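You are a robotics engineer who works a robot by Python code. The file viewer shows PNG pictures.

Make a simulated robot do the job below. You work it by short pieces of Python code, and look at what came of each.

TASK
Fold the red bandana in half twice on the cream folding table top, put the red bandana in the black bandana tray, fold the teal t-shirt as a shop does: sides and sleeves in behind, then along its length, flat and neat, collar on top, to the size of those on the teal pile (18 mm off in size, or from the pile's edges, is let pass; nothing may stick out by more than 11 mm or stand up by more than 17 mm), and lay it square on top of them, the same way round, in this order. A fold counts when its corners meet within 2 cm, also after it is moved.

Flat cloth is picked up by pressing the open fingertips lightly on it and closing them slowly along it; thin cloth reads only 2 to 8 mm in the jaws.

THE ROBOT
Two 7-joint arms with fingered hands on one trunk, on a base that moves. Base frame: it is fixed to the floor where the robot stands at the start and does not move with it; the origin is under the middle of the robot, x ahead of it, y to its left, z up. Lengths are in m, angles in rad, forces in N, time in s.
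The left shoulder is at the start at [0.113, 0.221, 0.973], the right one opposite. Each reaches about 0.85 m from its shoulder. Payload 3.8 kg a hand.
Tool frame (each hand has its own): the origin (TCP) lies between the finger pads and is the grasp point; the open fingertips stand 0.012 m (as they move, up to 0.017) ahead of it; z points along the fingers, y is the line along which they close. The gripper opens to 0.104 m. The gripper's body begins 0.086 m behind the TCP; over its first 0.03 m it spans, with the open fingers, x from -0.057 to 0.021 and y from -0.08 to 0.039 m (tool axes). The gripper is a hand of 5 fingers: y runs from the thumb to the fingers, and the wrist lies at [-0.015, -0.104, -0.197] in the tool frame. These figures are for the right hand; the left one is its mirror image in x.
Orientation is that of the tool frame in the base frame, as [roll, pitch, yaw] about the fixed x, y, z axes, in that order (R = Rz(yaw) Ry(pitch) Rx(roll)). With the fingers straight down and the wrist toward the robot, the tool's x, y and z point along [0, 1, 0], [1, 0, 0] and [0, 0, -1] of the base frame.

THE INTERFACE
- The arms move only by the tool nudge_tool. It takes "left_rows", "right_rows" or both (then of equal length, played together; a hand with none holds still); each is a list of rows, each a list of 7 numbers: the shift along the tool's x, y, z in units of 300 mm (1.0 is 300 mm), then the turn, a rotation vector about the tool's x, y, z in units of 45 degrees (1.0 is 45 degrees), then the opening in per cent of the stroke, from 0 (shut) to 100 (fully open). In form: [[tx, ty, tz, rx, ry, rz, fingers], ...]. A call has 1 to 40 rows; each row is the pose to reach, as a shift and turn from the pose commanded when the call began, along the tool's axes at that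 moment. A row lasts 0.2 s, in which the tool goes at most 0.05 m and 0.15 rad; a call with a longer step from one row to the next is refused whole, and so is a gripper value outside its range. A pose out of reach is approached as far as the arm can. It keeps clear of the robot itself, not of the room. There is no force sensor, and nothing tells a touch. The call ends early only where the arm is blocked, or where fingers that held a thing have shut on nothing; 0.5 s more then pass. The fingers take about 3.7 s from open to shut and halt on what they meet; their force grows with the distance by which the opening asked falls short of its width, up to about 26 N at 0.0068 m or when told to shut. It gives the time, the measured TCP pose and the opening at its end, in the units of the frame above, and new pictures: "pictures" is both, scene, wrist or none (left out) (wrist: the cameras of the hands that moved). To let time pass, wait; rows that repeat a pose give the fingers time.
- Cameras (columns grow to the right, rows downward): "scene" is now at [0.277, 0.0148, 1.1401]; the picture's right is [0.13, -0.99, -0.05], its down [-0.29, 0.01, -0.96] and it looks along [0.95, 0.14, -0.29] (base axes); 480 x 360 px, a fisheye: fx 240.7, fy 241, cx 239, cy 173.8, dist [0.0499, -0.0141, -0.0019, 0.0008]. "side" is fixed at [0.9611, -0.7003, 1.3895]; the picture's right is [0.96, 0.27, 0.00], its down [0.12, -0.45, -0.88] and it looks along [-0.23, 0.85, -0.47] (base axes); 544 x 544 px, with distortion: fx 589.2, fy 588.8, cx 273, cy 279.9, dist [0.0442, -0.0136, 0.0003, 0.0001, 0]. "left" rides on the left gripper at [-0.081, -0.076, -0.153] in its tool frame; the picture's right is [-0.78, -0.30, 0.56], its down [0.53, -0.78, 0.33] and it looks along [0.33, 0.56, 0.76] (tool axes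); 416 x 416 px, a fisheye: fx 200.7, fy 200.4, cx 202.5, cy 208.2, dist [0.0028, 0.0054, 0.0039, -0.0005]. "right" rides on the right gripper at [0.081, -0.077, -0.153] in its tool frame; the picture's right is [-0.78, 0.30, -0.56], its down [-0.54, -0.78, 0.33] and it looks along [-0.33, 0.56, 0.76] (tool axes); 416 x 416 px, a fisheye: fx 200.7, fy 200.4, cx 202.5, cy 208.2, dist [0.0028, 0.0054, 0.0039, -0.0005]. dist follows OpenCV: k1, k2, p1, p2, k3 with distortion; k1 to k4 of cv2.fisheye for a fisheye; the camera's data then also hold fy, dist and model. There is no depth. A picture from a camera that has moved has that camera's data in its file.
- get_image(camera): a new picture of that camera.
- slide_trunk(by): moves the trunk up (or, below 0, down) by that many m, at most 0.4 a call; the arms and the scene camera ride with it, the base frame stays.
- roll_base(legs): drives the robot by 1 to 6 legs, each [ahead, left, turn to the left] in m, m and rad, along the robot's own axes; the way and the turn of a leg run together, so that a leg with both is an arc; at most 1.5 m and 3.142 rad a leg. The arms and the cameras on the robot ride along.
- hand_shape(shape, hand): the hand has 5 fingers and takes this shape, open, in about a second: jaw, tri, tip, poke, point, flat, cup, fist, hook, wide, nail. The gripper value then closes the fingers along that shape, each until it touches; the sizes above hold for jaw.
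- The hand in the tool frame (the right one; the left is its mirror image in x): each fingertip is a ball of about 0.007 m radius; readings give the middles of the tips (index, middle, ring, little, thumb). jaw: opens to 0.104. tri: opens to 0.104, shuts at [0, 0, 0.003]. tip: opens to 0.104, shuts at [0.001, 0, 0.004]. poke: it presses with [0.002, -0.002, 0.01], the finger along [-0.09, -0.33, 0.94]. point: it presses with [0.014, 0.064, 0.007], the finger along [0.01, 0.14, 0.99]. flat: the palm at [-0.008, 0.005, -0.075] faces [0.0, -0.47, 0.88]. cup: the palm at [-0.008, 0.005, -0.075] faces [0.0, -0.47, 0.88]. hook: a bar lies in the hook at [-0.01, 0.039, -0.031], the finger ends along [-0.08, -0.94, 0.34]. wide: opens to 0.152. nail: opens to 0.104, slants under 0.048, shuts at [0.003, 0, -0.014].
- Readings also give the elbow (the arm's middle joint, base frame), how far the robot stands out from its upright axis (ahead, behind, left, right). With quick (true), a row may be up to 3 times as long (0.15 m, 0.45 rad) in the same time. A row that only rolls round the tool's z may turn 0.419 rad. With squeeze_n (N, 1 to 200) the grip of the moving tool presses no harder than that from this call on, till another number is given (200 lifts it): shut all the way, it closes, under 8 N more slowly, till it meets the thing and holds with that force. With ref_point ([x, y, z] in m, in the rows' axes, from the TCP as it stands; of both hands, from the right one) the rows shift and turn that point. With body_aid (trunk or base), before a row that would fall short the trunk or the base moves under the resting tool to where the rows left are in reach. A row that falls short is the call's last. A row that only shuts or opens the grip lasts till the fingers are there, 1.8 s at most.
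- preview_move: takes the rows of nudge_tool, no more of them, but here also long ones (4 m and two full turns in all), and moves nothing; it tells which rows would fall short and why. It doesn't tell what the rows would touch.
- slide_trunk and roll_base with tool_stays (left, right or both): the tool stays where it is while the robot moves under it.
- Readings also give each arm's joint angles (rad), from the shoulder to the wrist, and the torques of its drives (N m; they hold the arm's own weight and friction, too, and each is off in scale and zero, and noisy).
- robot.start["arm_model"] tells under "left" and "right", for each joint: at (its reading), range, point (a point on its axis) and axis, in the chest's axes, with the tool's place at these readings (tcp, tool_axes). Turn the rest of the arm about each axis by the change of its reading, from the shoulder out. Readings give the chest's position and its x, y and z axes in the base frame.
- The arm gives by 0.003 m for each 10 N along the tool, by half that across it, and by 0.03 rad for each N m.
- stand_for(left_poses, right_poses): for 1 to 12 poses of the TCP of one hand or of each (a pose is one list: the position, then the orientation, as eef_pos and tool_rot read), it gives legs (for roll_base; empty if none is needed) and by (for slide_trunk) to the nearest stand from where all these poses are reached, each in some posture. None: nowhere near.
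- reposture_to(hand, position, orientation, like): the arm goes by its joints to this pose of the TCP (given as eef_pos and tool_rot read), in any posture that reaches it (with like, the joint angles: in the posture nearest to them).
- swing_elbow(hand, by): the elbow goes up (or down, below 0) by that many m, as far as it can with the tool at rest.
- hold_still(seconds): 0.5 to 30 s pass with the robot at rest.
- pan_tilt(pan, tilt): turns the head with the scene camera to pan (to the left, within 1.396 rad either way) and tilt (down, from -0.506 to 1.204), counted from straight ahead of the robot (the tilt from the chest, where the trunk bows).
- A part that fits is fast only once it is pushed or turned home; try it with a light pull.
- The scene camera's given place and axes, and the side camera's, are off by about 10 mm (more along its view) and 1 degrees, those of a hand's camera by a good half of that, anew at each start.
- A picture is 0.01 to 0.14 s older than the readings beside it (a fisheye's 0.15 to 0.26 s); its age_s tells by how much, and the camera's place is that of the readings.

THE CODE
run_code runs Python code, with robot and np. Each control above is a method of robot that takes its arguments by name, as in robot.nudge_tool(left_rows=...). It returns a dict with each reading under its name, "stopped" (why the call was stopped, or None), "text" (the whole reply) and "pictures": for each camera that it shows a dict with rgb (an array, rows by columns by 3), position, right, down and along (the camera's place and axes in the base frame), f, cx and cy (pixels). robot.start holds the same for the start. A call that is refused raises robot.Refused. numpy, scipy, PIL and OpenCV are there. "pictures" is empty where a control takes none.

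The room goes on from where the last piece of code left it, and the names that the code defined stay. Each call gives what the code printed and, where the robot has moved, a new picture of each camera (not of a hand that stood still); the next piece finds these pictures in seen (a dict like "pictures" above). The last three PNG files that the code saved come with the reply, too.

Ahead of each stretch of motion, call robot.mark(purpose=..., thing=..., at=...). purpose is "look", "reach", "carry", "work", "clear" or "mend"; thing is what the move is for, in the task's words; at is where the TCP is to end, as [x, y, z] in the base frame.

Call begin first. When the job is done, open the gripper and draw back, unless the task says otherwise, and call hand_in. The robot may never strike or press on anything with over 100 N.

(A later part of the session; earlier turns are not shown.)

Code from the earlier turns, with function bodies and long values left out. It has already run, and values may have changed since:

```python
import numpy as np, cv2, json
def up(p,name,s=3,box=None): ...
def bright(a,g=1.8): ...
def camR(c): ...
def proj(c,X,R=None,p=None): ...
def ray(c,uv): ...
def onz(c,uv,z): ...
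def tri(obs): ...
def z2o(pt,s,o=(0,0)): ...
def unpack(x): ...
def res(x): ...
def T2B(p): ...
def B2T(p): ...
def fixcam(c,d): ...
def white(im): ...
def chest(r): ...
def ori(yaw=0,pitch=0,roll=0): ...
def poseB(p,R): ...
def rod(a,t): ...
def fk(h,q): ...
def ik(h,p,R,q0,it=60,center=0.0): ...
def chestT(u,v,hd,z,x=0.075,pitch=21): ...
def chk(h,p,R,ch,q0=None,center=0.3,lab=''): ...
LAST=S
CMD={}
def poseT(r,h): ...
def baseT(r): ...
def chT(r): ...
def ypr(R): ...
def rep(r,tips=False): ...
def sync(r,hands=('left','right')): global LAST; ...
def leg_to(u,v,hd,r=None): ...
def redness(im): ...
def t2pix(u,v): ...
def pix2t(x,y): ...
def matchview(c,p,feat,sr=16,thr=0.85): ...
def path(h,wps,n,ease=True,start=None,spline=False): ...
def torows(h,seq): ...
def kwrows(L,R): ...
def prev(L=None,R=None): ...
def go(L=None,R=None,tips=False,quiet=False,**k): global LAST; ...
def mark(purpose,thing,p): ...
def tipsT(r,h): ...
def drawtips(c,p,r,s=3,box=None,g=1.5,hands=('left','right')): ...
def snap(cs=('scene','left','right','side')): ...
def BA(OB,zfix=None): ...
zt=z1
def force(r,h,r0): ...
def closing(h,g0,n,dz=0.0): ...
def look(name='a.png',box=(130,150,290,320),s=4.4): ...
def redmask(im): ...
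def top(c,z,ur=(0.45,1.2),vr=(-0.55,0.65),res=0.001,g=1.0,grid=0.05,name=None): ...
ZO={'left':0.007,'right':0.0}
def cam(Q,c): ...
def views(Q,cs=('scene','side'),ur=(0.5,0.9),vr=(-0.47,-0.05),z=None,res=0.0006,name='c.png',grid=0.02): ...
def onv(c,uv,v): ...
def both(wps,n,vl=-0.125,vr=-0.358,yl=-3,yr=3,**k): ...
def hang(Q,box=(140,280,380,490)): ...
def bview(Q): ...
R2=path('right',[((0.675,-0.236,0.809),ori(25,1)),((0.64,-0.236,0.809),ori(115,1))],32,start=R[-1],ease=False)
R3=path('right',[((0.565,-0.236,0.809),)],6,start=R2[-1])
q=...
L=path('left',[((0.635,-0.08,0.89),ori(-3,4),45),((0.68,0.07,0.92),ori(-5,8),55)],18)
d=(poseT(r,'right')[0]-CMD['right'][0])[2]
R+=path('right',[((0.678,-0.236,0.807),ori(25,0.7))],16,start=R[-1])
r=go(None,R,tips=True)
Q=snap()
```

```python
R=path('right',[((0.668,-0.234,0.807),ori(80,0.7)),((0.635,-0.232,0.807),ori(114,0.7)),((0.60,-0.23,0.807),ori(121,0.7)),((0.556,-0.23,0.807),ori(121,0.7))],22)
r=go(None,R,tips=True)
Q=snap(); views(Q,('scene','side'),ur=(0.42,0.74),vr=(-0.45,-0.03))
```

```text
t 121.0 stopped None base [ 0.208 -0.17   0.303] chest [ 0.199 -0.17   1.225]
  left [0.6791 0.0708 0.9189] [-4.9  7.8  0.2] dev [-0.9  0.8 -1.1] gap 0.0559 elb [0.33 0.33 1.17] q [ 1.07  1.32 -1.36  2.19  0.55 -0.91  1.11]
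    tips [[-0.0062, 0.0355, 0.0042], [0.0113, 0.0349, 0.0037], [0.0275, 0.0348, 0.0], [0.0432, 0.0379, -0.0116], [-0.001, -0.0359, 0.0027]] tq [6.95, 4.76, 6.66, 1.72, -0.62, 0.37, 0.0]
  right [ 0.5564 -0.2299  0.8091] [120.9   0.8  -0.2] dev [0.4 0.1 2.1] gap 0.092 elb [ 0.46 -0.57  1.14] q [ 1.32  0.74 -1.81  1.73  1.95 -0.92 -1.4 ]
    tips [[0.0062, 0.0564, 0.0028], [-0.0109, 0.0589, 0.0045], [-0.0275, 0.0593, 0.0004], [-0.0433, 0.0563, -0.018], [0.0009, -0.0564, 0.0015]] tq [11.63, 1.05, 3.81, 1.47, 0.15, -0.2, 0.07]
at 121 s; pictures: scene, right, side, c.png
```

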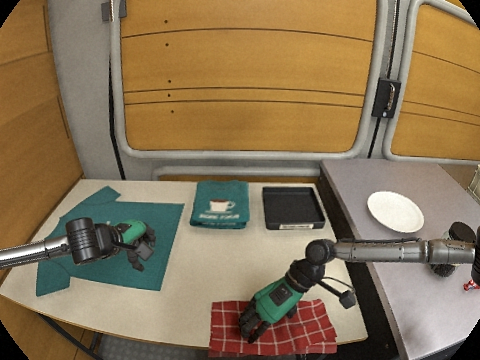

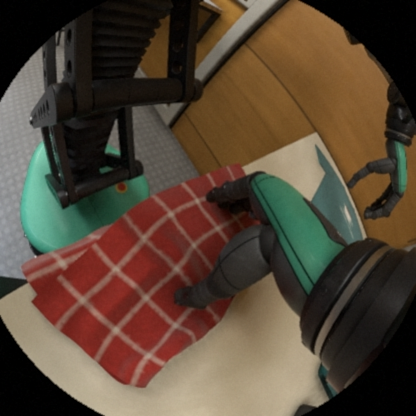

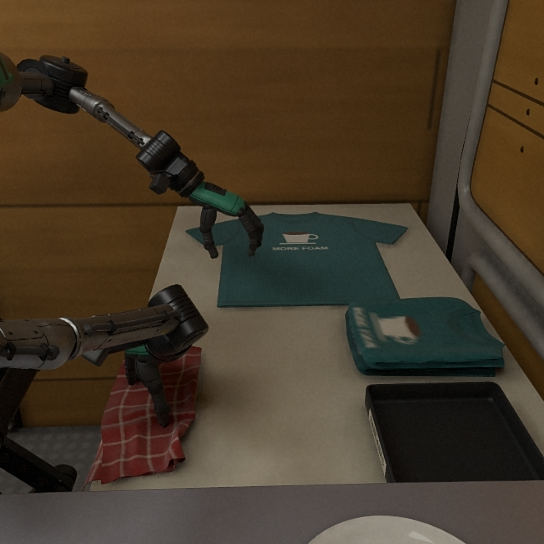

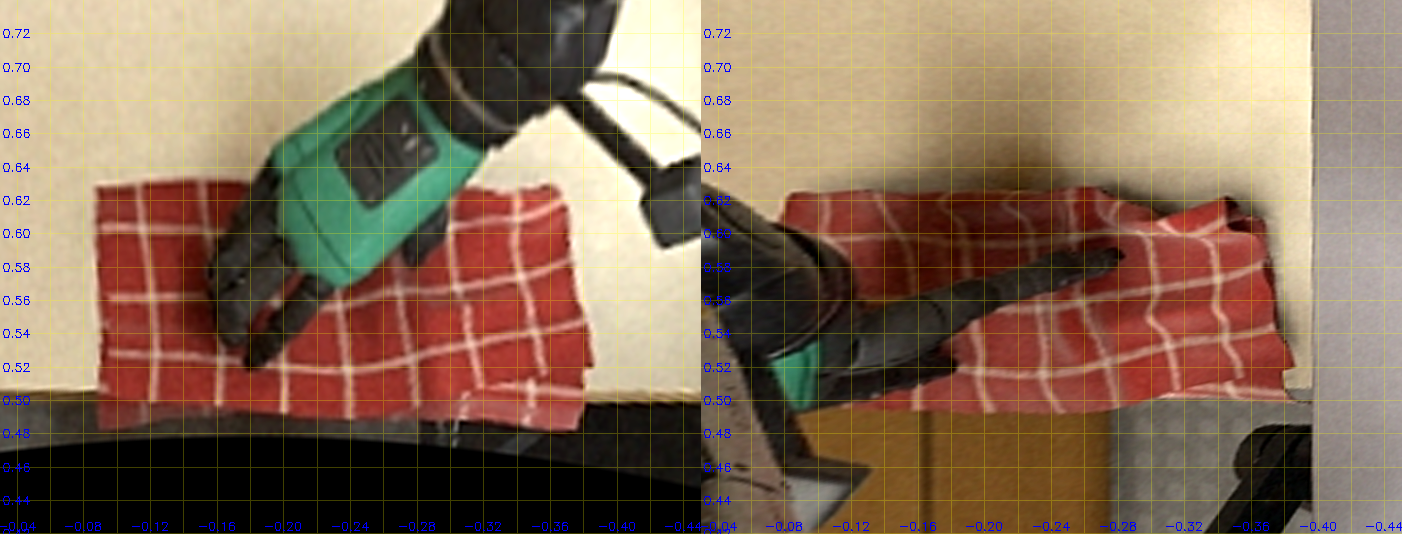

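```python
print(CMD)
Q=snap()
print(Q.keys())
from PIL import Image
Image.fromarray(Q['scene']['rgb']).resize((960,720),Image.LANCZOS).save('a.png')
Image.fromarray(Q['side']['rgb']).resize((1088,1088),Image.LANCZOS).save('b.png')
```

```text
{'left': [array([0.68, 0.07, 0.92]), array([[ 8.71557427e-02,  9.86499800e-01,  1.38643505e-01],
       [ 9.96194698e-01, -8.63075491e-02, -1.21297350e-02],
       [ 1.38777878e-17,  1.39173101e-01, -9.90268069e-01]]), 55.0], 'right': [array([ 0.556, -0.23 ,  0.807]), array([[-8.57167301e-01, -5.14999637e-01, -6.29222059e-03],
       [-5.15038075e-01,  8.57103330e-01,  1.04720136e-02],
       [ 4.33680869e-19,  1.22170008e-02, -9.99925370e-01]]), 100.0]}
dict_keys(['scene', 'left', 'right', 'side'])
at 124 s; pictures: a.png, b.png
```

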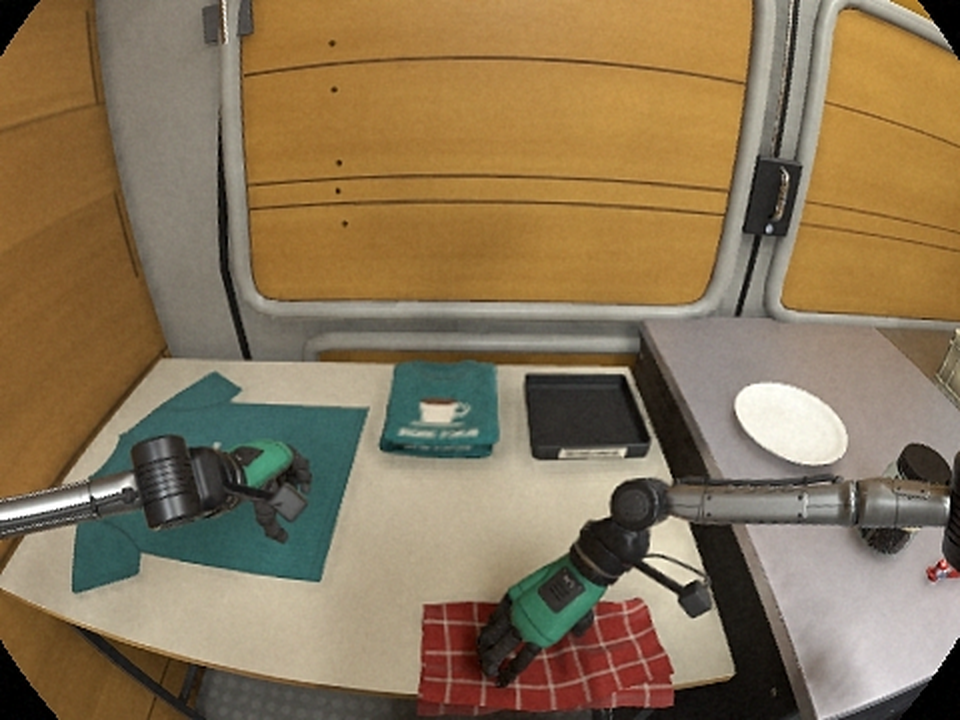

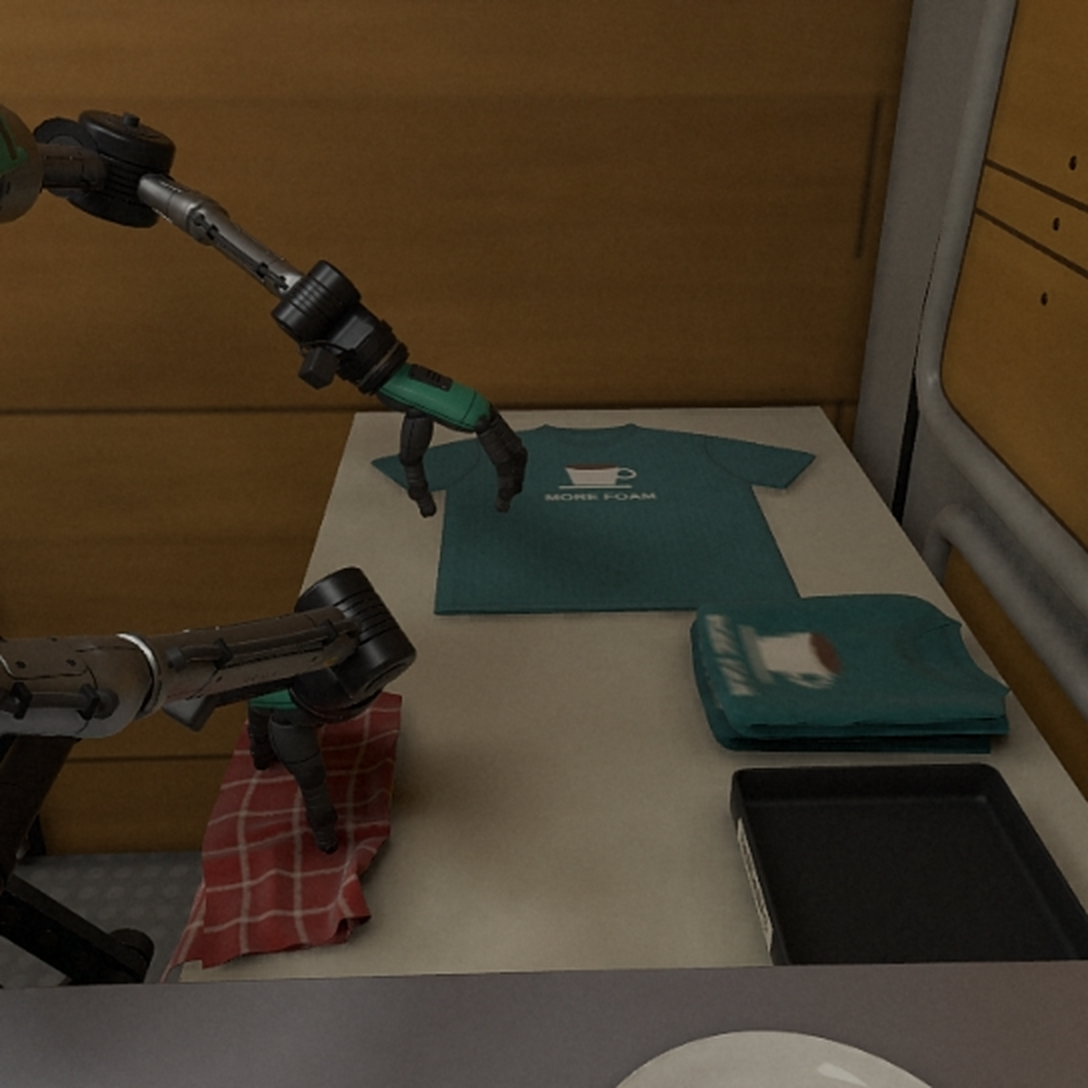

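```python
print(chT(LAST)[0], baseT(LAST))
for bu in (0.08,0.03):
  for cz in (1.226,1.12):
    ch=chestT(bu,-0.22,0,cz,x=-0.01,pitch=4)
    print('base',bu,cz)
    for pt in (45,60,75):
        ql=chk('left',(0.492,-0.11,0.80),ori(-3,pt),ch,lab='p%d'%pt)
        qr=chk('right',(0.492,-0.36,0.80),ori(3,pt),ch,lab='p%d'%pt)
    chk('left',(0.48,-0.11,1.10),ori(-3,45),ch,lab='hang')
    chk('left',(0.75,-0.11,0.95),ori(-3,20),ch,lab='fwd')
    chk('left',(0.55,-0.11,0.82),ori(-3,30),ch,lab='lay')
```

```text
[ 0.19904801 -0.16981616  1.2253    ] (np.float64(0.20831928855936951), np.float64(-0.1699318805113336), np.float64(0.3033254129508593))
base 0.08 1.226
p45 l [ 0.49 -0.11  0.8 ] err 0.000 q [ 0.86  0.77 -1.96  1.92 -0.91 -1.45  2.1 ] marg 0.56 j6 elb [0.26 0.19 1.05]
p45 r [ 0.49 -0.36  0.8 ] err 0.000 q [ 0.76  0.89 -1.85  1.94 -0.99 -1.36  2.1 ] marg 0.57 j4 elb [ 0.23 -0.65  1.06]
p60 l [ 0.49 -0.11  0.8 ] err 0.000 q [ 0.73  0.68 -1.94  1.71 -1.2  -1.59  2.21] marg 0.42 j6 elb [0.25 0.16 1.02]
p60 r [ 0.49 -0.36  0.8 ] err 0.000 q [ 0.6   0.79 -1.78  1.73 -1.31 -1.48  2.24] marg 0.52 j6 elb [ 0.22 -0.63  1.03]
p75 l [ 0.49 -0.11  0.8 ] err 0.000 q [ 0.61  0.57 -1.86  1.42  1.7   1.72 -0.81] marg 0.29 j6 elb [0.24 0.13 0.99]
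p75 r [ 0.49 -0.36  0.8 ] err 0.000 q [ 0.46  0.66 -1.65  1.45 -1.59 -1.61  2.37] marg 0.40 j6 elb [ 0.2  -0.6   0.99]
hang l [ 0.48 -0.11  1.1 ] err 0.144 q [ 1.38  1.16 -1.65  2.5  -0.2  -1.57  1.58] marg 0.01 j4 elb [0.25 0.26 1.18]
fwd l [ 0.75 -0.11  0.95] err 0.000 q [ 1.53  0.6  -1.77  1.47  0.47 -0.82  1.4 ] marg 0.79 j3 elb [0.37 0.14 1.19]
lay l [ 0.55 -0.11  0.82] err 0.000 q [ 1.09  0.81 -1.9   1.98 -0.42 -1.22  1.93] marg 0.53 j4 elb [0.29 0.19 1.1 ]
base 0.08 1.12
p45 l [ 0.49 -0.11  0.8 ] err 0.000 q [ 0.99  0.94 -1.9   2.28 -0.78 -1.47  1.88] marg 0.24 j4 elb [0.26 0.22 0.99]
p45 r [ 0.49 -0.36  0.8 ] err 0.000 q [ 0.95  1.06 -1.87  2.3  -0.83 -1.39  1.92] marg 0.21 j4 elb [ 0.23 -0.68  1.  ]
p60 l [ 0.49 -0.11  0.8 ] err 0.000 q [ 0.91  0.86 -1.96  2.11 -1.11 -1.59  2.  ] marg 0.40 j4 elb [0.26 0.2  0.97]
p60 r [ 0.49 -0.36  0.8 ] err 0.000 q [ 0.77  0.99 -1.81  2.13 -1.2  -1.48  2.03] marg 0.38 j4 elb [ 0.22 -0.67  0.97]
p75 l [ 0.49 -0.11  0.8 ] err 0.000 q [ 0.74  0.79 -1.85  1.89 -1.43 -1.66  2.09] marg 0.34 j6 elb [0.24 0.19 0.93]
p75 r [ 0.49 -0.36  0.8 ] err 0.000 q [ 0.61  0.89 -1.7   1.91 -1.51 -1.57  2.14] marg 0.44 j6 elb [ 0.21 -0.65  0.94]
hang l [ 0.48 -0.11  1.1 ] err 0.144 q [ 1.96  1.17 -1.6   2.5   0.44 -1.56  1.59] marg 0.01 j4 elb [0.24 0.26 1.16]
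fwd l [ 0.75 -0.11  0.95] err 0.000 q [ 1.73  0.64 -1.74  1.55  0.72 -0.92  1.23] marg 0.83 j3 elb [0.36 0.15 1.13]
lay l [ 0.55 -0.11  0.82] err 0.000 q [ 1.33  0.93 -1.88  2.25 -0.18 -1.29  1.78] marg 0.26 j4 elb [0.29 0.22 1.05]
base 0.03 1.226
p45 l [ 0.49 -0.11  0.8 ] err 0.000 q [ 0.89  0.74 -1.89  1.82 -0.85 -1.34  2.11] marg 0.67 j6 elb [0.22 0.18 1.06]
p45 r [ 0.49 -0.36  0.8 ] err 0.000 q [ 0.85  0.84 -1.84  1.84 -0.9  -1.27  2.13] marg 0.67 j4 elb [ 0.21 -0.64  1.06]
p60 l [ 0.49 -0.11  0.8 ] err 0.000 q [ 0.8   0.65 -1.91  1.61 -1.13 -1.5   2.26] marg 0.51 j6 elb [0.22 0.15 1.03]
p60 r [ 0.49 -0.36  0.8 ] err 0.000 q [ 0.71  0.74 -1.79  1.63 -1.22 -1.42  2.28] marg 0.59 j6 elb [ 0.19 -0.62  1.03]
p75 l [ 0.49 -0.11  0.8 ] err 0.000 q [ 0.67  0.52 -1.83  1.32 -1.39 -1.64  2.4 ] marg 0.37 j6 elb [0.2  0.12 1.  ]
p75 r [ 0.49 -0.36  0.8 ] err 0.000 q [ 0.58  0.6  -1.69  1.34 -1.5  -1.56  2.43] marg 0.44 j6 elb [ 0.18 -0.58  1.  ]
hang l [ 0.48 -0.11  1.1 ] err 0.041 q [ 1.47  1.07 -1.66  2.5  -0.12 -1.47  1.61] marg 0.01 j4 elb [0.22 0.24 1.19]
fwd l [ 0.75 -0.11  0.95] err 0.000 q [ 1.52  0.46 -1.75  1.19  0.58 -0.7   1.27] marg 0.81 j3 elb [0.33 0.11 1.18]
lay l [ 0.55 -0.11  0.82] err 0.000 q [ 1.14  0.75 -1.87  1.84 -0.35 -1.11  1.93] marg 0.68 j4 elb [0.26 0.18 1.1 ]
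base 0.03 1.12
p45 l [ 0.49 -0.11  0.8 ] err 0.000 q [ 1.1   0.89 -1.9   2.16 -0.67 -1.39  1.93] marg 0.35 j4 elb [0.23 0.21 1.  ]
p45 r [ 0.49 -0.36  0.8 ] err 0.000 q [ 1.06  1.   -1.86  2.19 -0.72 -1.3   1.95] marg 0.33 j4 elb [ 0.21 -0.67  1.01]
p60 l [ 0.49 -0.11  0.8 ] err 0.000 q [ 0.92  0.84 -1.85  2.01 -1.05 -1.47  2.03] marg 0.50 j4 elb [0.22 0.2  0.97]
p60 r [ 0.49 -0.36  0.8 ] err 0.000 q [ 0.89  0.94 -1.82  2.03 -1.09 -1.42  2.08] marg 0.48 j4 elb [ 0.2  -0.66  0.98]
p75 l [ 0.49 -0.11  0.8 ] err 0.000 q [ 0.87  0.73 -1.89  1.79 -1.31 -1.63  2.16] marg 0.38 j6 elb [0.22 0.18 0.95]
p75 r [ 0.49 -0.36  0.8 ] err 0.000 q [ 0.73  0.84 -1.73  1.81 -1.41 -1.53  2.2 ] marg 0.48 j6 elb [ 0.19 -0.64  0.94]
hang l [ 0.48 -0.11  1.1 ] err 0.045 q [ 1.91  1.07 -1.61  2.5   0.38 -1.46  1.56] marg 0.01 j4 elb [0.22 0.24 1.16]
fwd l [ 0.75 -0.11  0.95] err 0.000 q [ 1.7   0.51 -1.72  1.28  0.81 -0.81  1.1 ] marg 0.84 j3 elb [0.33 0.12 1.13]
lay l [ 0.55 -0.11  0.82] err 0.000 q [ 1.37  0.87 -1.85  2.1  -0.1  -1.18  1.77] marg 0.42 j4 elb [0.26 0.21 1.05]
at 124 s; pictures: none, as the robot has not moved
```

```python
mark('mend','red bandana',(0.45,-0.36,0.90))
n=22
R_=path('right',[((0.556,-0.23,0.835),ori(119,0.7),100),((0.585,-0.27,0.885),ori(65,8),75),((0.63,-0.31,0.90),ori(3,22),50)],n)
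L_=path('left',[((0.63,-0.06,0.90),ori(-3,22),50)],n)
prev(L_,R_)
```

```text
every row is in reach
left fingertips at the last pose, as now bent (base frame): [[0.653, 0.129, 0.908], [0.649, 0.146, 0.908], [0.644, 0.162, 0.912], [0.638, 0.176, 0.924], [0.588, 0.119, 0.882]]
right fingertips at the last pose, as now bent (base frame): [[0.741, -0.089, 0.917], [0.749, -0.104, 0.917], [0.754, -0.12, 0.921], [0.75, -0.138, 0.936], [0.644, -0.13, 0.876]]
at 124 s; pictures: scene, side
```

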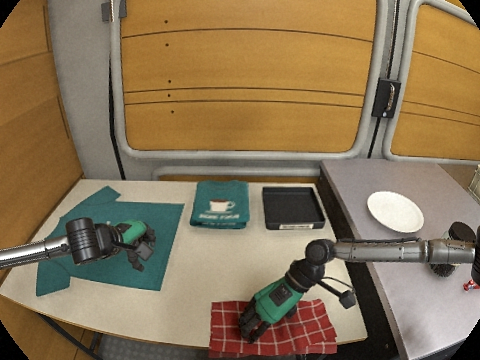

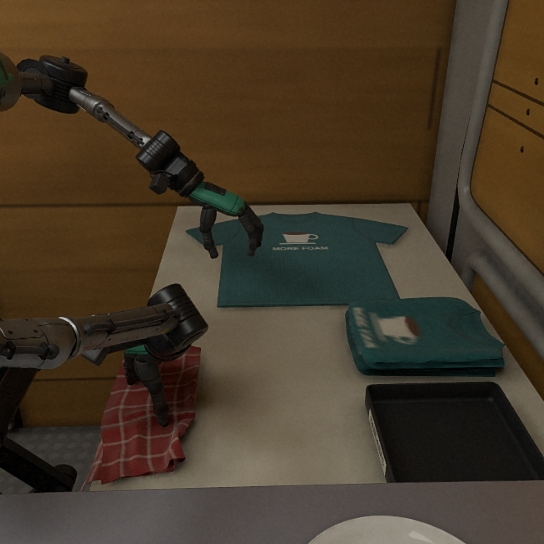

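```python
r=go(L_,R_)
r=robot.roll_base(legs=[leg_to(0.03,-0.22,0)]); LAST=r; sync(r); rep(r); print(baseT(r), r['stopped'])
Q=snap()
views(Q,cs=('scene','side'),ur=(0.44,0.70),vr=(-0.44,-0.04),res=0.0006)
up(bright(Q['side']['rgb'],2.4),'b.png',6,(60,320,240,500))
Image.fromarray(np.hstack([cv2.resize(bright(Q[c]['rgb'],1.5),None,fx=2,fy=2,interpolation=cv2.INTER_CUBIC) for c in ('left','right')])).save('a.png')
```

```text
t 130.7 stopped None base [ 0.208 -0.17   0.303] chest [ 0.199 -0.17   1.226]
  left [ 0.6292 -0.0596  0.8982] [-3.2 21.7  0.3] dev [-0.8  0.4 -1.8] gap 0.0532 elb [0.38 0.28 1.1 ] q [ 0.88  0.98 -1.49  2.34 -0.15 -1.31  1.53]
  right [ 0.6293 -0.3106  0.8984] [ 2.9 21.7  0.3] dev [-0.7 -0.6 -1.6] gap 0.0524 elb [ 0.36 -0.64  1.12] q [ 0.92  1.11 -1.54  2.37 -0.15 -1.22  1.58]
t 132.9 stopped None base [ 0.025 -0.22  -0.327] chest [ 0.018 -0.22   1.226]
  left [ 0.4486 -0.1124  0.898 ] [-3.6 22.1  0.2] dev [0. 0. 0.] gap 0.0532 elb [0.2  0.23 1.1 ] q [ 0.88  0.98 -1.5   2.34 -0.16 -1.31  1.53]
  right [ 0.4461 -0.3632  0.8985] [ 2.5 21.8  0.1] dev [0. 0. 0.] gap 0.0524 elb [ 0.17 -0.69  1.12] q [ 0.92  1.1  -1.54  2.37 -0.15 -1.22  1.58]
(np.float64(0.02531867097866483), np.float64(-0.22022525945012328), np.float64(-0.32692816169304684)) None
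at 133 s; pictures: scene, right, left, side, c.png, b.png, a.png
```

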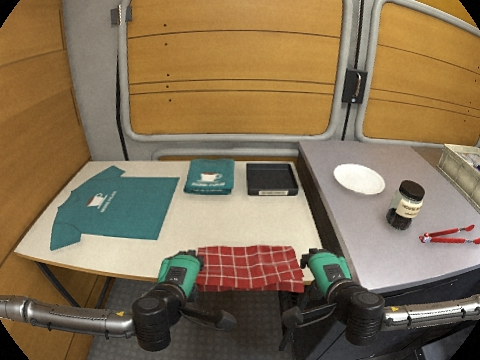

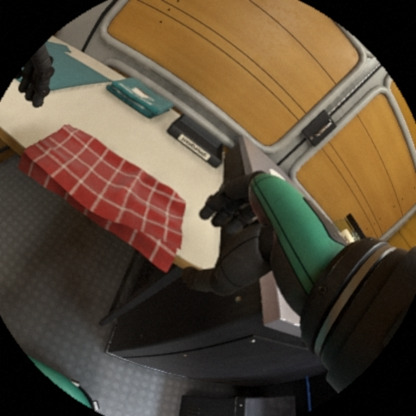

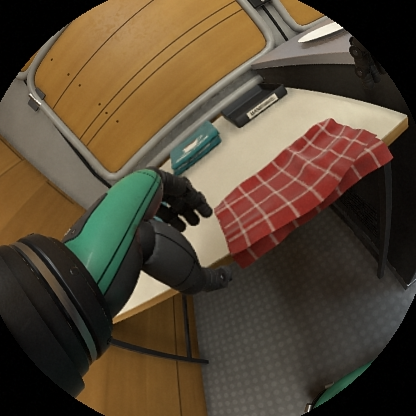

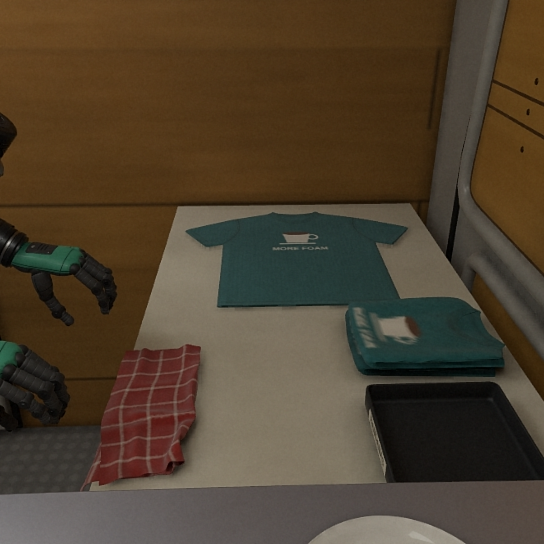

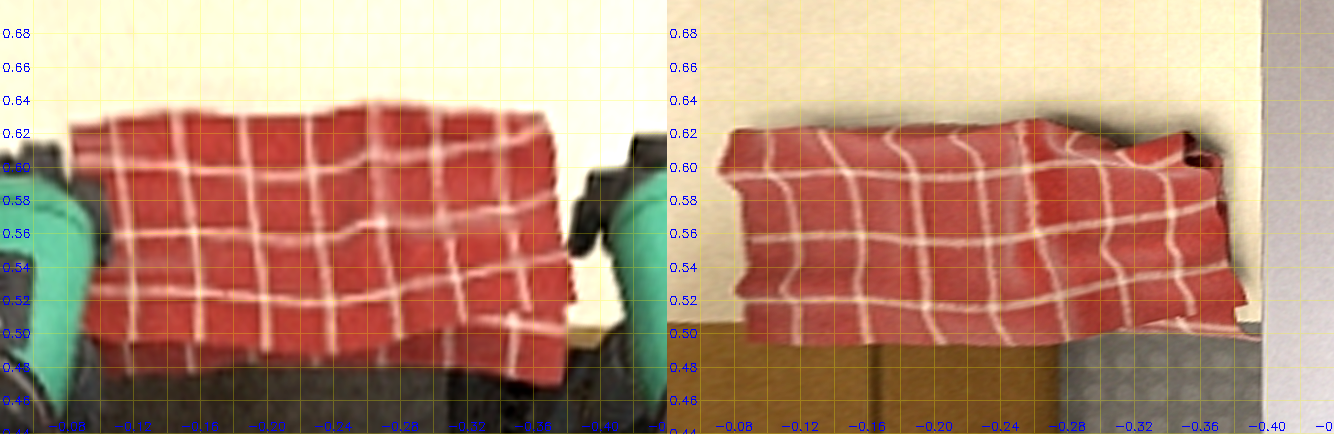

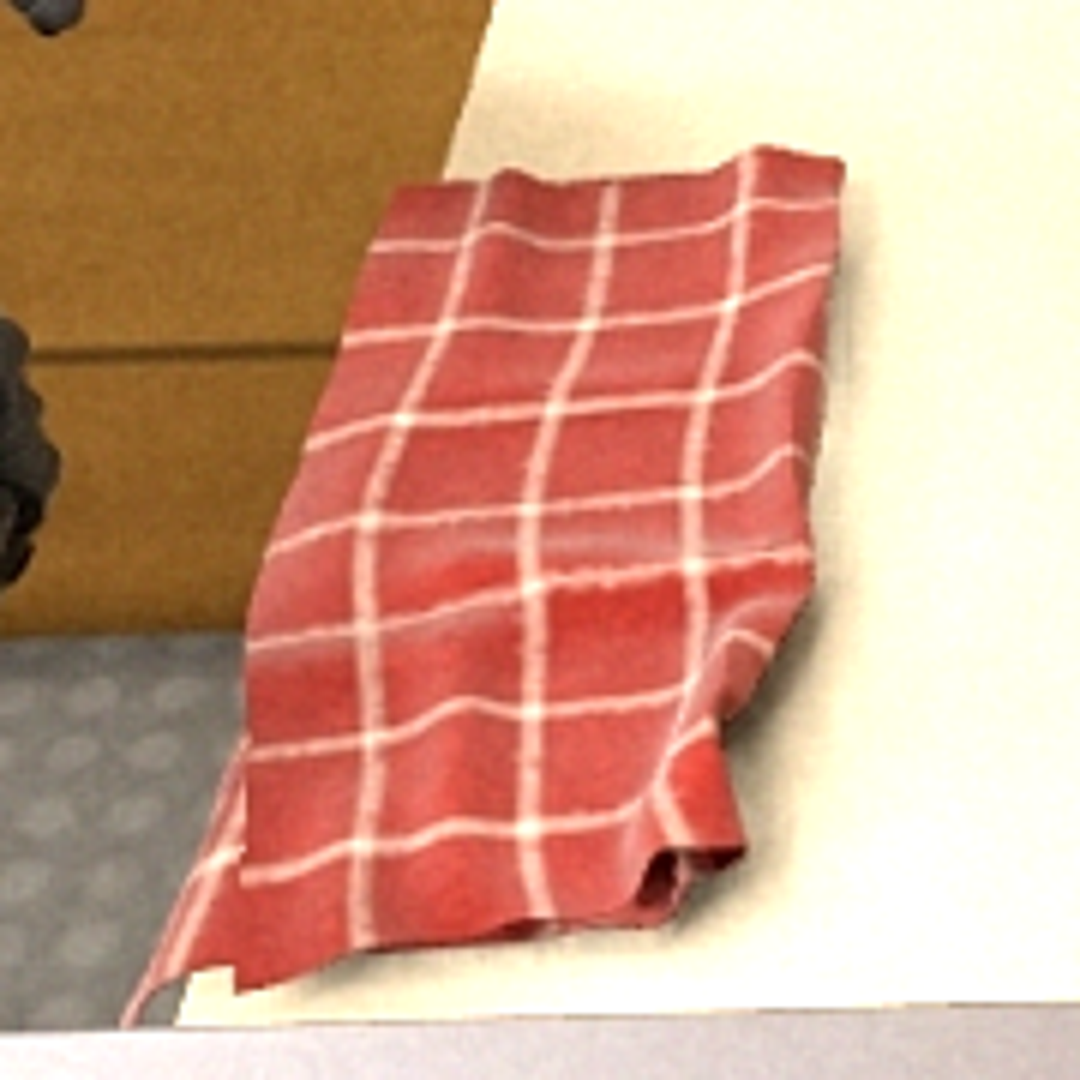

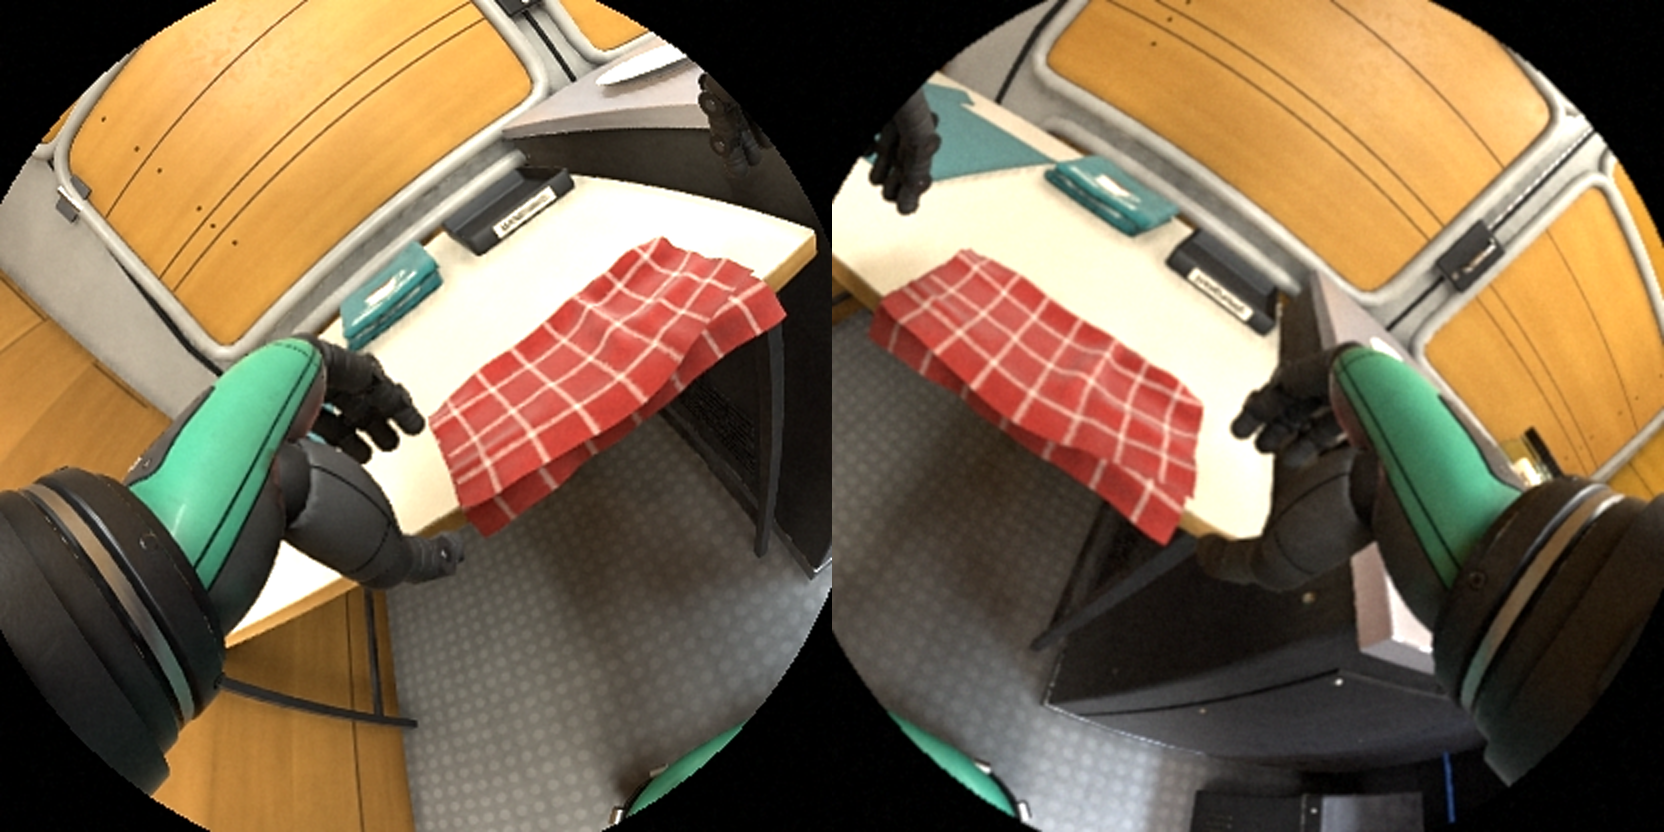

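```python
def crop(Q,c,box,s,g=1.5):
    im=cv2.resize(bright(Q[c]['rgb'][box[1]:box[3],box[0]:box[2]],g),None,fx=s,fy=s,interpolation=cv2.INTER_CUBIC); return im
def grid_on(im,box,s,step=10):
    im=np.ascontiguousarray(im).copy()
    for x in range((box[0]//step+1)*step,box[2],step):
        X=int((x-box[0]+.5)*s); cv2.line(im,(X,0),(X,8),(0,0,255),1); cv2.putText(im,str(x),(X-12,20),cv2.FONT_HERSHEY_SIMPLEX,0.4,(0,0,255),1)
    for y in range((box[1]//step+1)*step,box[3],step):
        Y=int((y-box[1]+.5)*s); cv2.line(im,(0,Y),(8,Y),(0,0,255),1); cv2.putText(im,str(y),(10,Y+4),cv2.FONT_HERSHEY_SIMPLEX,0.4,(0,0,255),1)
    return im
def cr(Q,c,box,s,g=1.5): return grid_on(crop(Q,c,box,s,g),box,s)
Image.fromarray(np.hstack([cr(Q,'left',(210,205,290,285),9),cr(Q,'right',(10,120,90,200),9)])).save('a.png')
Image.fromarray(np.hstack([cr(Q,'left',(336,110,416,190),9),cr(Q,'right',(120,205,200,285),9)])).save('b.png')
```

```text
at 133 s; pictures: a.png, b.png
```

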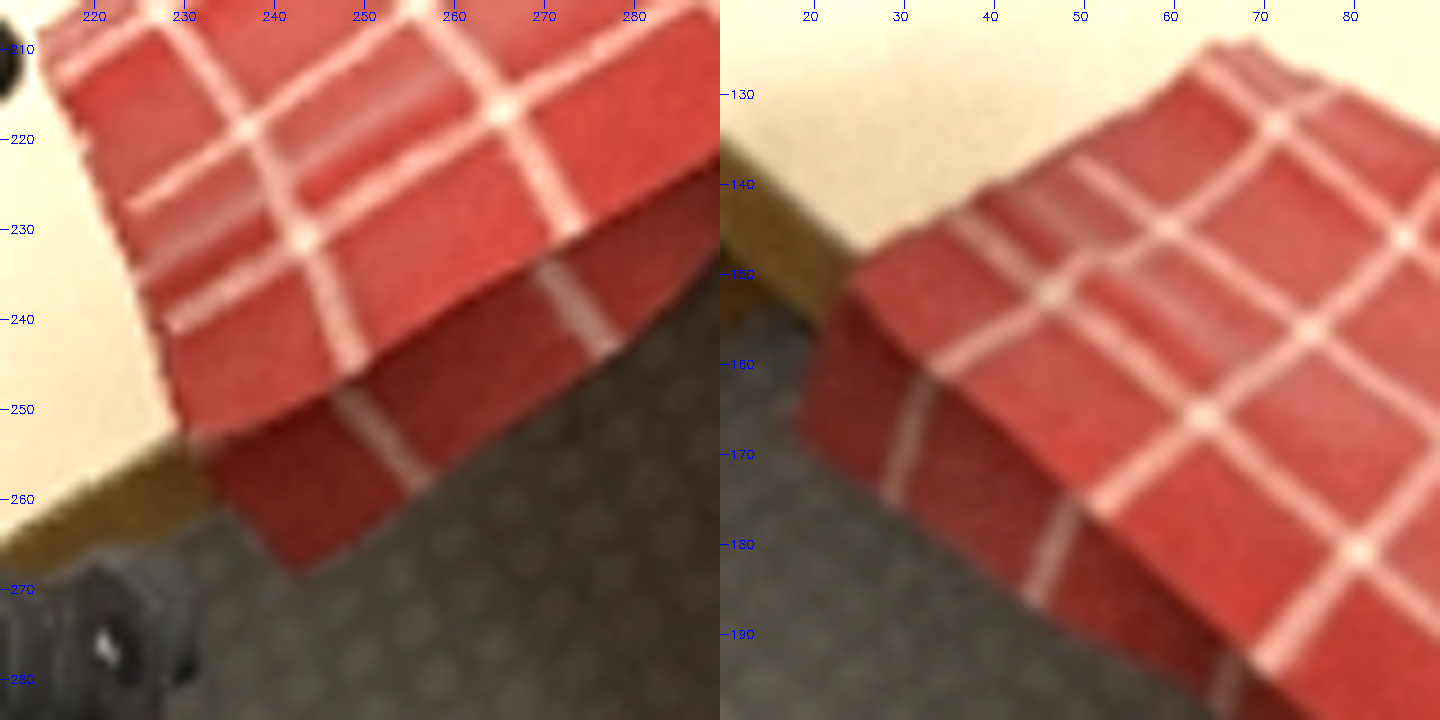

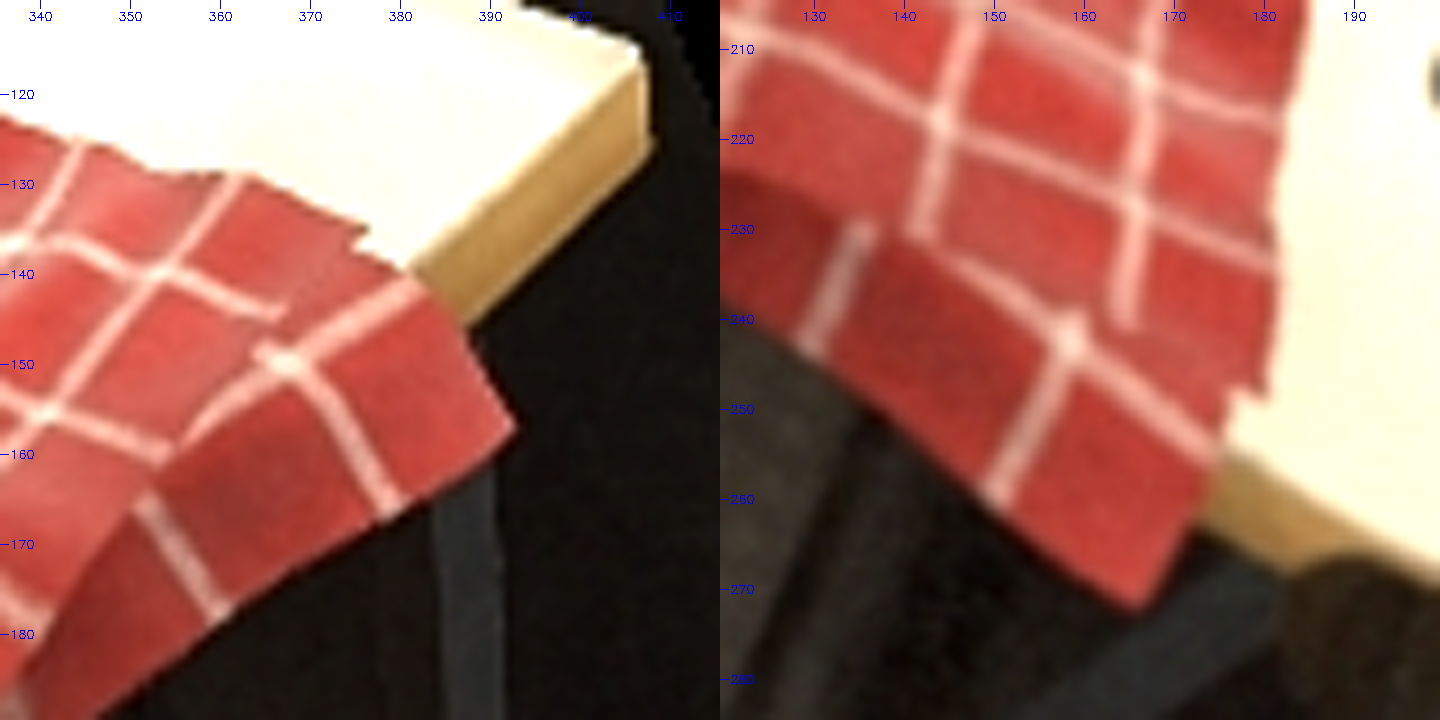

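```python
cl,crr=cam(Q,'left'),cam(Q,'right')
def T3(obs,lab=''):
    X=tri(obs); res=[np.round(proj(c,X)[0]-np.array(uv),1) for c,uv in obs]
    print(lab,B2T(X).round(4),res); return B2T(X)
for lab,a,b in [('lowL corner',(243,268.5),(17.5,168)),('lowL line1',(256.5,258.5),(28.5,175.5)),('lowL line2',(277,243.5),(44.5,186.5)),('upL corner',(230.5,253),(24,151)),('upL line1',(249,246),(33,160.5)),('upL x',(243,231),(46.5,152)),
 ('lowR corner',(393,157),(166,272.5)),('lowR line1',(379,166.5),(150,260.5)),('lowR x',(367.5,150),(158.5,242.5)),('lowR line2',(360.5,178),(129,244)),('upR corner',(376.5,135),(180.5,249)),('upR line1',(367,144.5),(164.5,241))]:
    T3([(cl,a),(crr,b)],lab)
# table edge as seen by each
for uv in [(229,253.5),(211,265)]: print('L edge',B2T(onz(cl,uv,zt)).round(4))
for uv in [(177,253.5),(198,267)]: print('R edge',B2T(onz(crr,uv,zt)).round(4))
for uv in [(382,139.5),(406,117)]: print('L edge far',B2T(onz(cl,uv,zt)).round(4))
for uv in [(24,147.5),(11,135)]: print('R edge far',B2T(onz(crr,uv,zt)).round(4))
print(ZO)
```

```text
lowL corner [ 0.4988 -0.085   0.7574] [array([0.3, 0.6]), array([ 0.4, -0.5])]
lowL line1 [ 0.5011 -0.1119  0.7584] [array([0.4, 0.6]), array([ 0.4, -0.6])]
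lowL line2 [ 0.4992 -0.1519  0.7655] [array([0.4, 0.7]), array([ 0.4, -0.6])]
upL corner [ 0.5105 -0.0862  0.7895] [array([0.9, 1.3]), array([ 0.9, -1.3])]
upL line1 [ 0.5002 -0.1185  0.7951] [array([0.3, 0.4]), array([ 0.3, -0.4])]
upL x [ 0.5314 -0.1187  0.7962] [array([0.3, 0.5]), array([ 0.3, -0.5])]
lowR corner [ 0.4986 -0.3938  0.7564] [array([0.9, 1.1]), array([ 0.6, -1.2])]
lowR line1 [ 0.5032 -0.3606  0.7572] [array([0.8, 1. ]), array([ 0.6, -1.1])]
lowR x [ 0.5201 -0.3552  0.7865] [array([0.6, 0.7]), array([ 0.4, -0.8])]
lowR line2 [ 0.5032 -0.3168  0.7659] [array([0.8, 1. ]), array([ 0.6, -1.1])]
upR corner [ 0.5354 -0.3964  0.7839] [array([0.4, 0.5]), array([ 0.3, -0.5])]
upR line1 [ 0.528  -0.3633  0.7884] [array([0.5, 0.7]), array([ 0.4, -0.7])]
L edge [ 0.5055 -0.0872  0.7995]
L edge [ 0.5044 -0.0534  0.7995]
R edge [ 0.5065 -0.3849  0.7995]
R edge [ 0.5038 -0.4262  0.7995]
L edge far [ 0.5067 -0.3781  0.7995]
L edge far [ 0.5078 -0.4509  0.7995]
R edge far [ 0.5038 -0.0902  0.7995]
R edge far [ 0.5061 -0.0509  0.7995]
{'left': 0.007, 'right': 0.0}
at 133 s; pictures: none, as the robot has not moved
```

```python
def thy(g): return -(0.008+0.052*g/100)
def from_thumb(h,pt,R,g):
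    return np.array(pt,float)-R@np.array([0,thy(g),0.003])+np.array([0,0,ZO[h]])
VL,VR=-0.108,-0.366
Rl,Rr=ori(-2,75),ori(2,75)
pl=from_thumb('left',(0.468,VL,0.745),Rl,70); pr=from_thumb('right',(0.468,VR,0.748),Rr,70)
print(pl,pr)
mark('reach','red bandana',pr)
n=13
L_=path('left',[(pl+np.array([-0.03,0,0.03]),ori(-2,60),68),(pl,Rl,70)],n); R_=path('right',[(pr+np.array([-0.03,0,0.03]),ori(2,60),68),(pr,Rr,70)],n)
prev(L_,R_)
```

```text
[ 0.47658855 -0.10829992  0.79566356] [ 0.47658855 -0.36570008  0.79166356]
every row is in reach
left fingertips at the last pose, as now bent (base frame): [[0.5, 0.033, 0.827], [0.496, 0.05, 0.828], [0.488, 0.065, 0.829], [0.473, 0.077, 0.834], [0.481, 0.034, 0.763]]
right fingertips at the last pose, as now bent (base frame): [[0.572, -0.201, 0.823], [0.578, -0.217, 0.824], [0.58, -0.234, 0.825], [0.574, -0.252, 0.83], [0.557, -0.212, 0.758]]
at 133 s; pictures: scene, side
```

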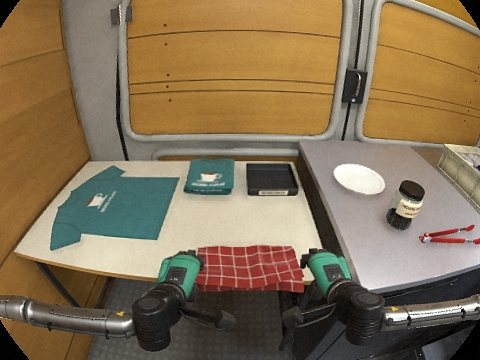

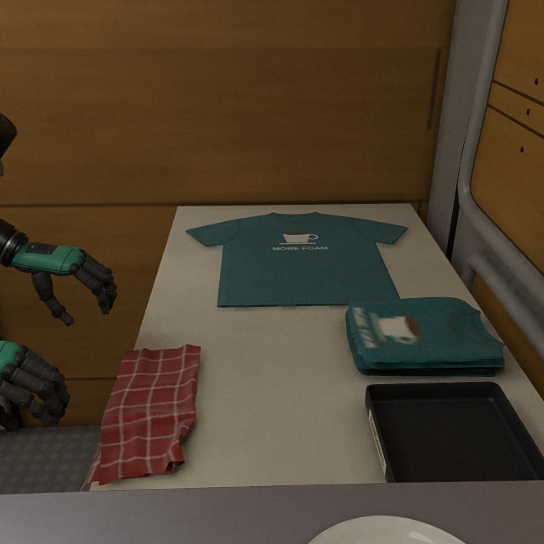

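```python
r=go(L_,R_,tips=True)
Q=snap()
def hv(Q,name='a.png',bl=(150,150,330,330),br=(75,150,255,330),s=4):
    Image.fromarray(np.hstack([cr(Q,'left',bl,s,1.8),cr(Q,'right',br,s,2.0)])).save(name)
hv(Q)
up(bright(Q['side']['rgb'],2.6),'b.png',5,(0,330,210,530))
```

```text
t 135.9 stopped None base [ 0.026 -0.22  -0.327] chest [ 0.017 -0.22   1.226]
  left [ 0.4759 -0.1083  0.7963] [-2.1 75.  -0. ] dev [-0.7  0.   0.6] gap 0.0725 elb [0.18 0.13 0.99] q [ 0.56  0.54 -1.71  1.34 -1.48 -1.61  2.37]
    tips [[-0.0062, 0.043, 0.0039], [0.012, 0.0426, 0.0046], [0.028, 0.0433, -0.0003], [0.0424, 0.0419, -0.012], [-0.0002, -0.0443, 0.0032]] tq [5.98, 2.04, 3.13, 3.24, -0.64, -0.64, -0.04]
  right [ 0.4768 -0.3656  0.7921] [ 1.1 75.   1.1] dev [0.2 0.1 0.4] gap 0.0729 elb [ 0.17 -0.58  0.99] q [ 0.57  0.6  -1.72  1.33 -1.49 -1.61  2.44]
    tips [[0.0068, 0.0435, 0.0041], [-0.0112, 0.043, 0.0039], [-0.0278, 0.0437, -0.0001], [-0.0431, 0.0441, -0.0134], [-0.0006, -0.0435, 0.0032]] tq [9.97, 4.22, 3.78, 3.35, -0.39, -0.63, -0.11]
at 136 s; pictures: scene, right, left, side, a.png, b.png
```

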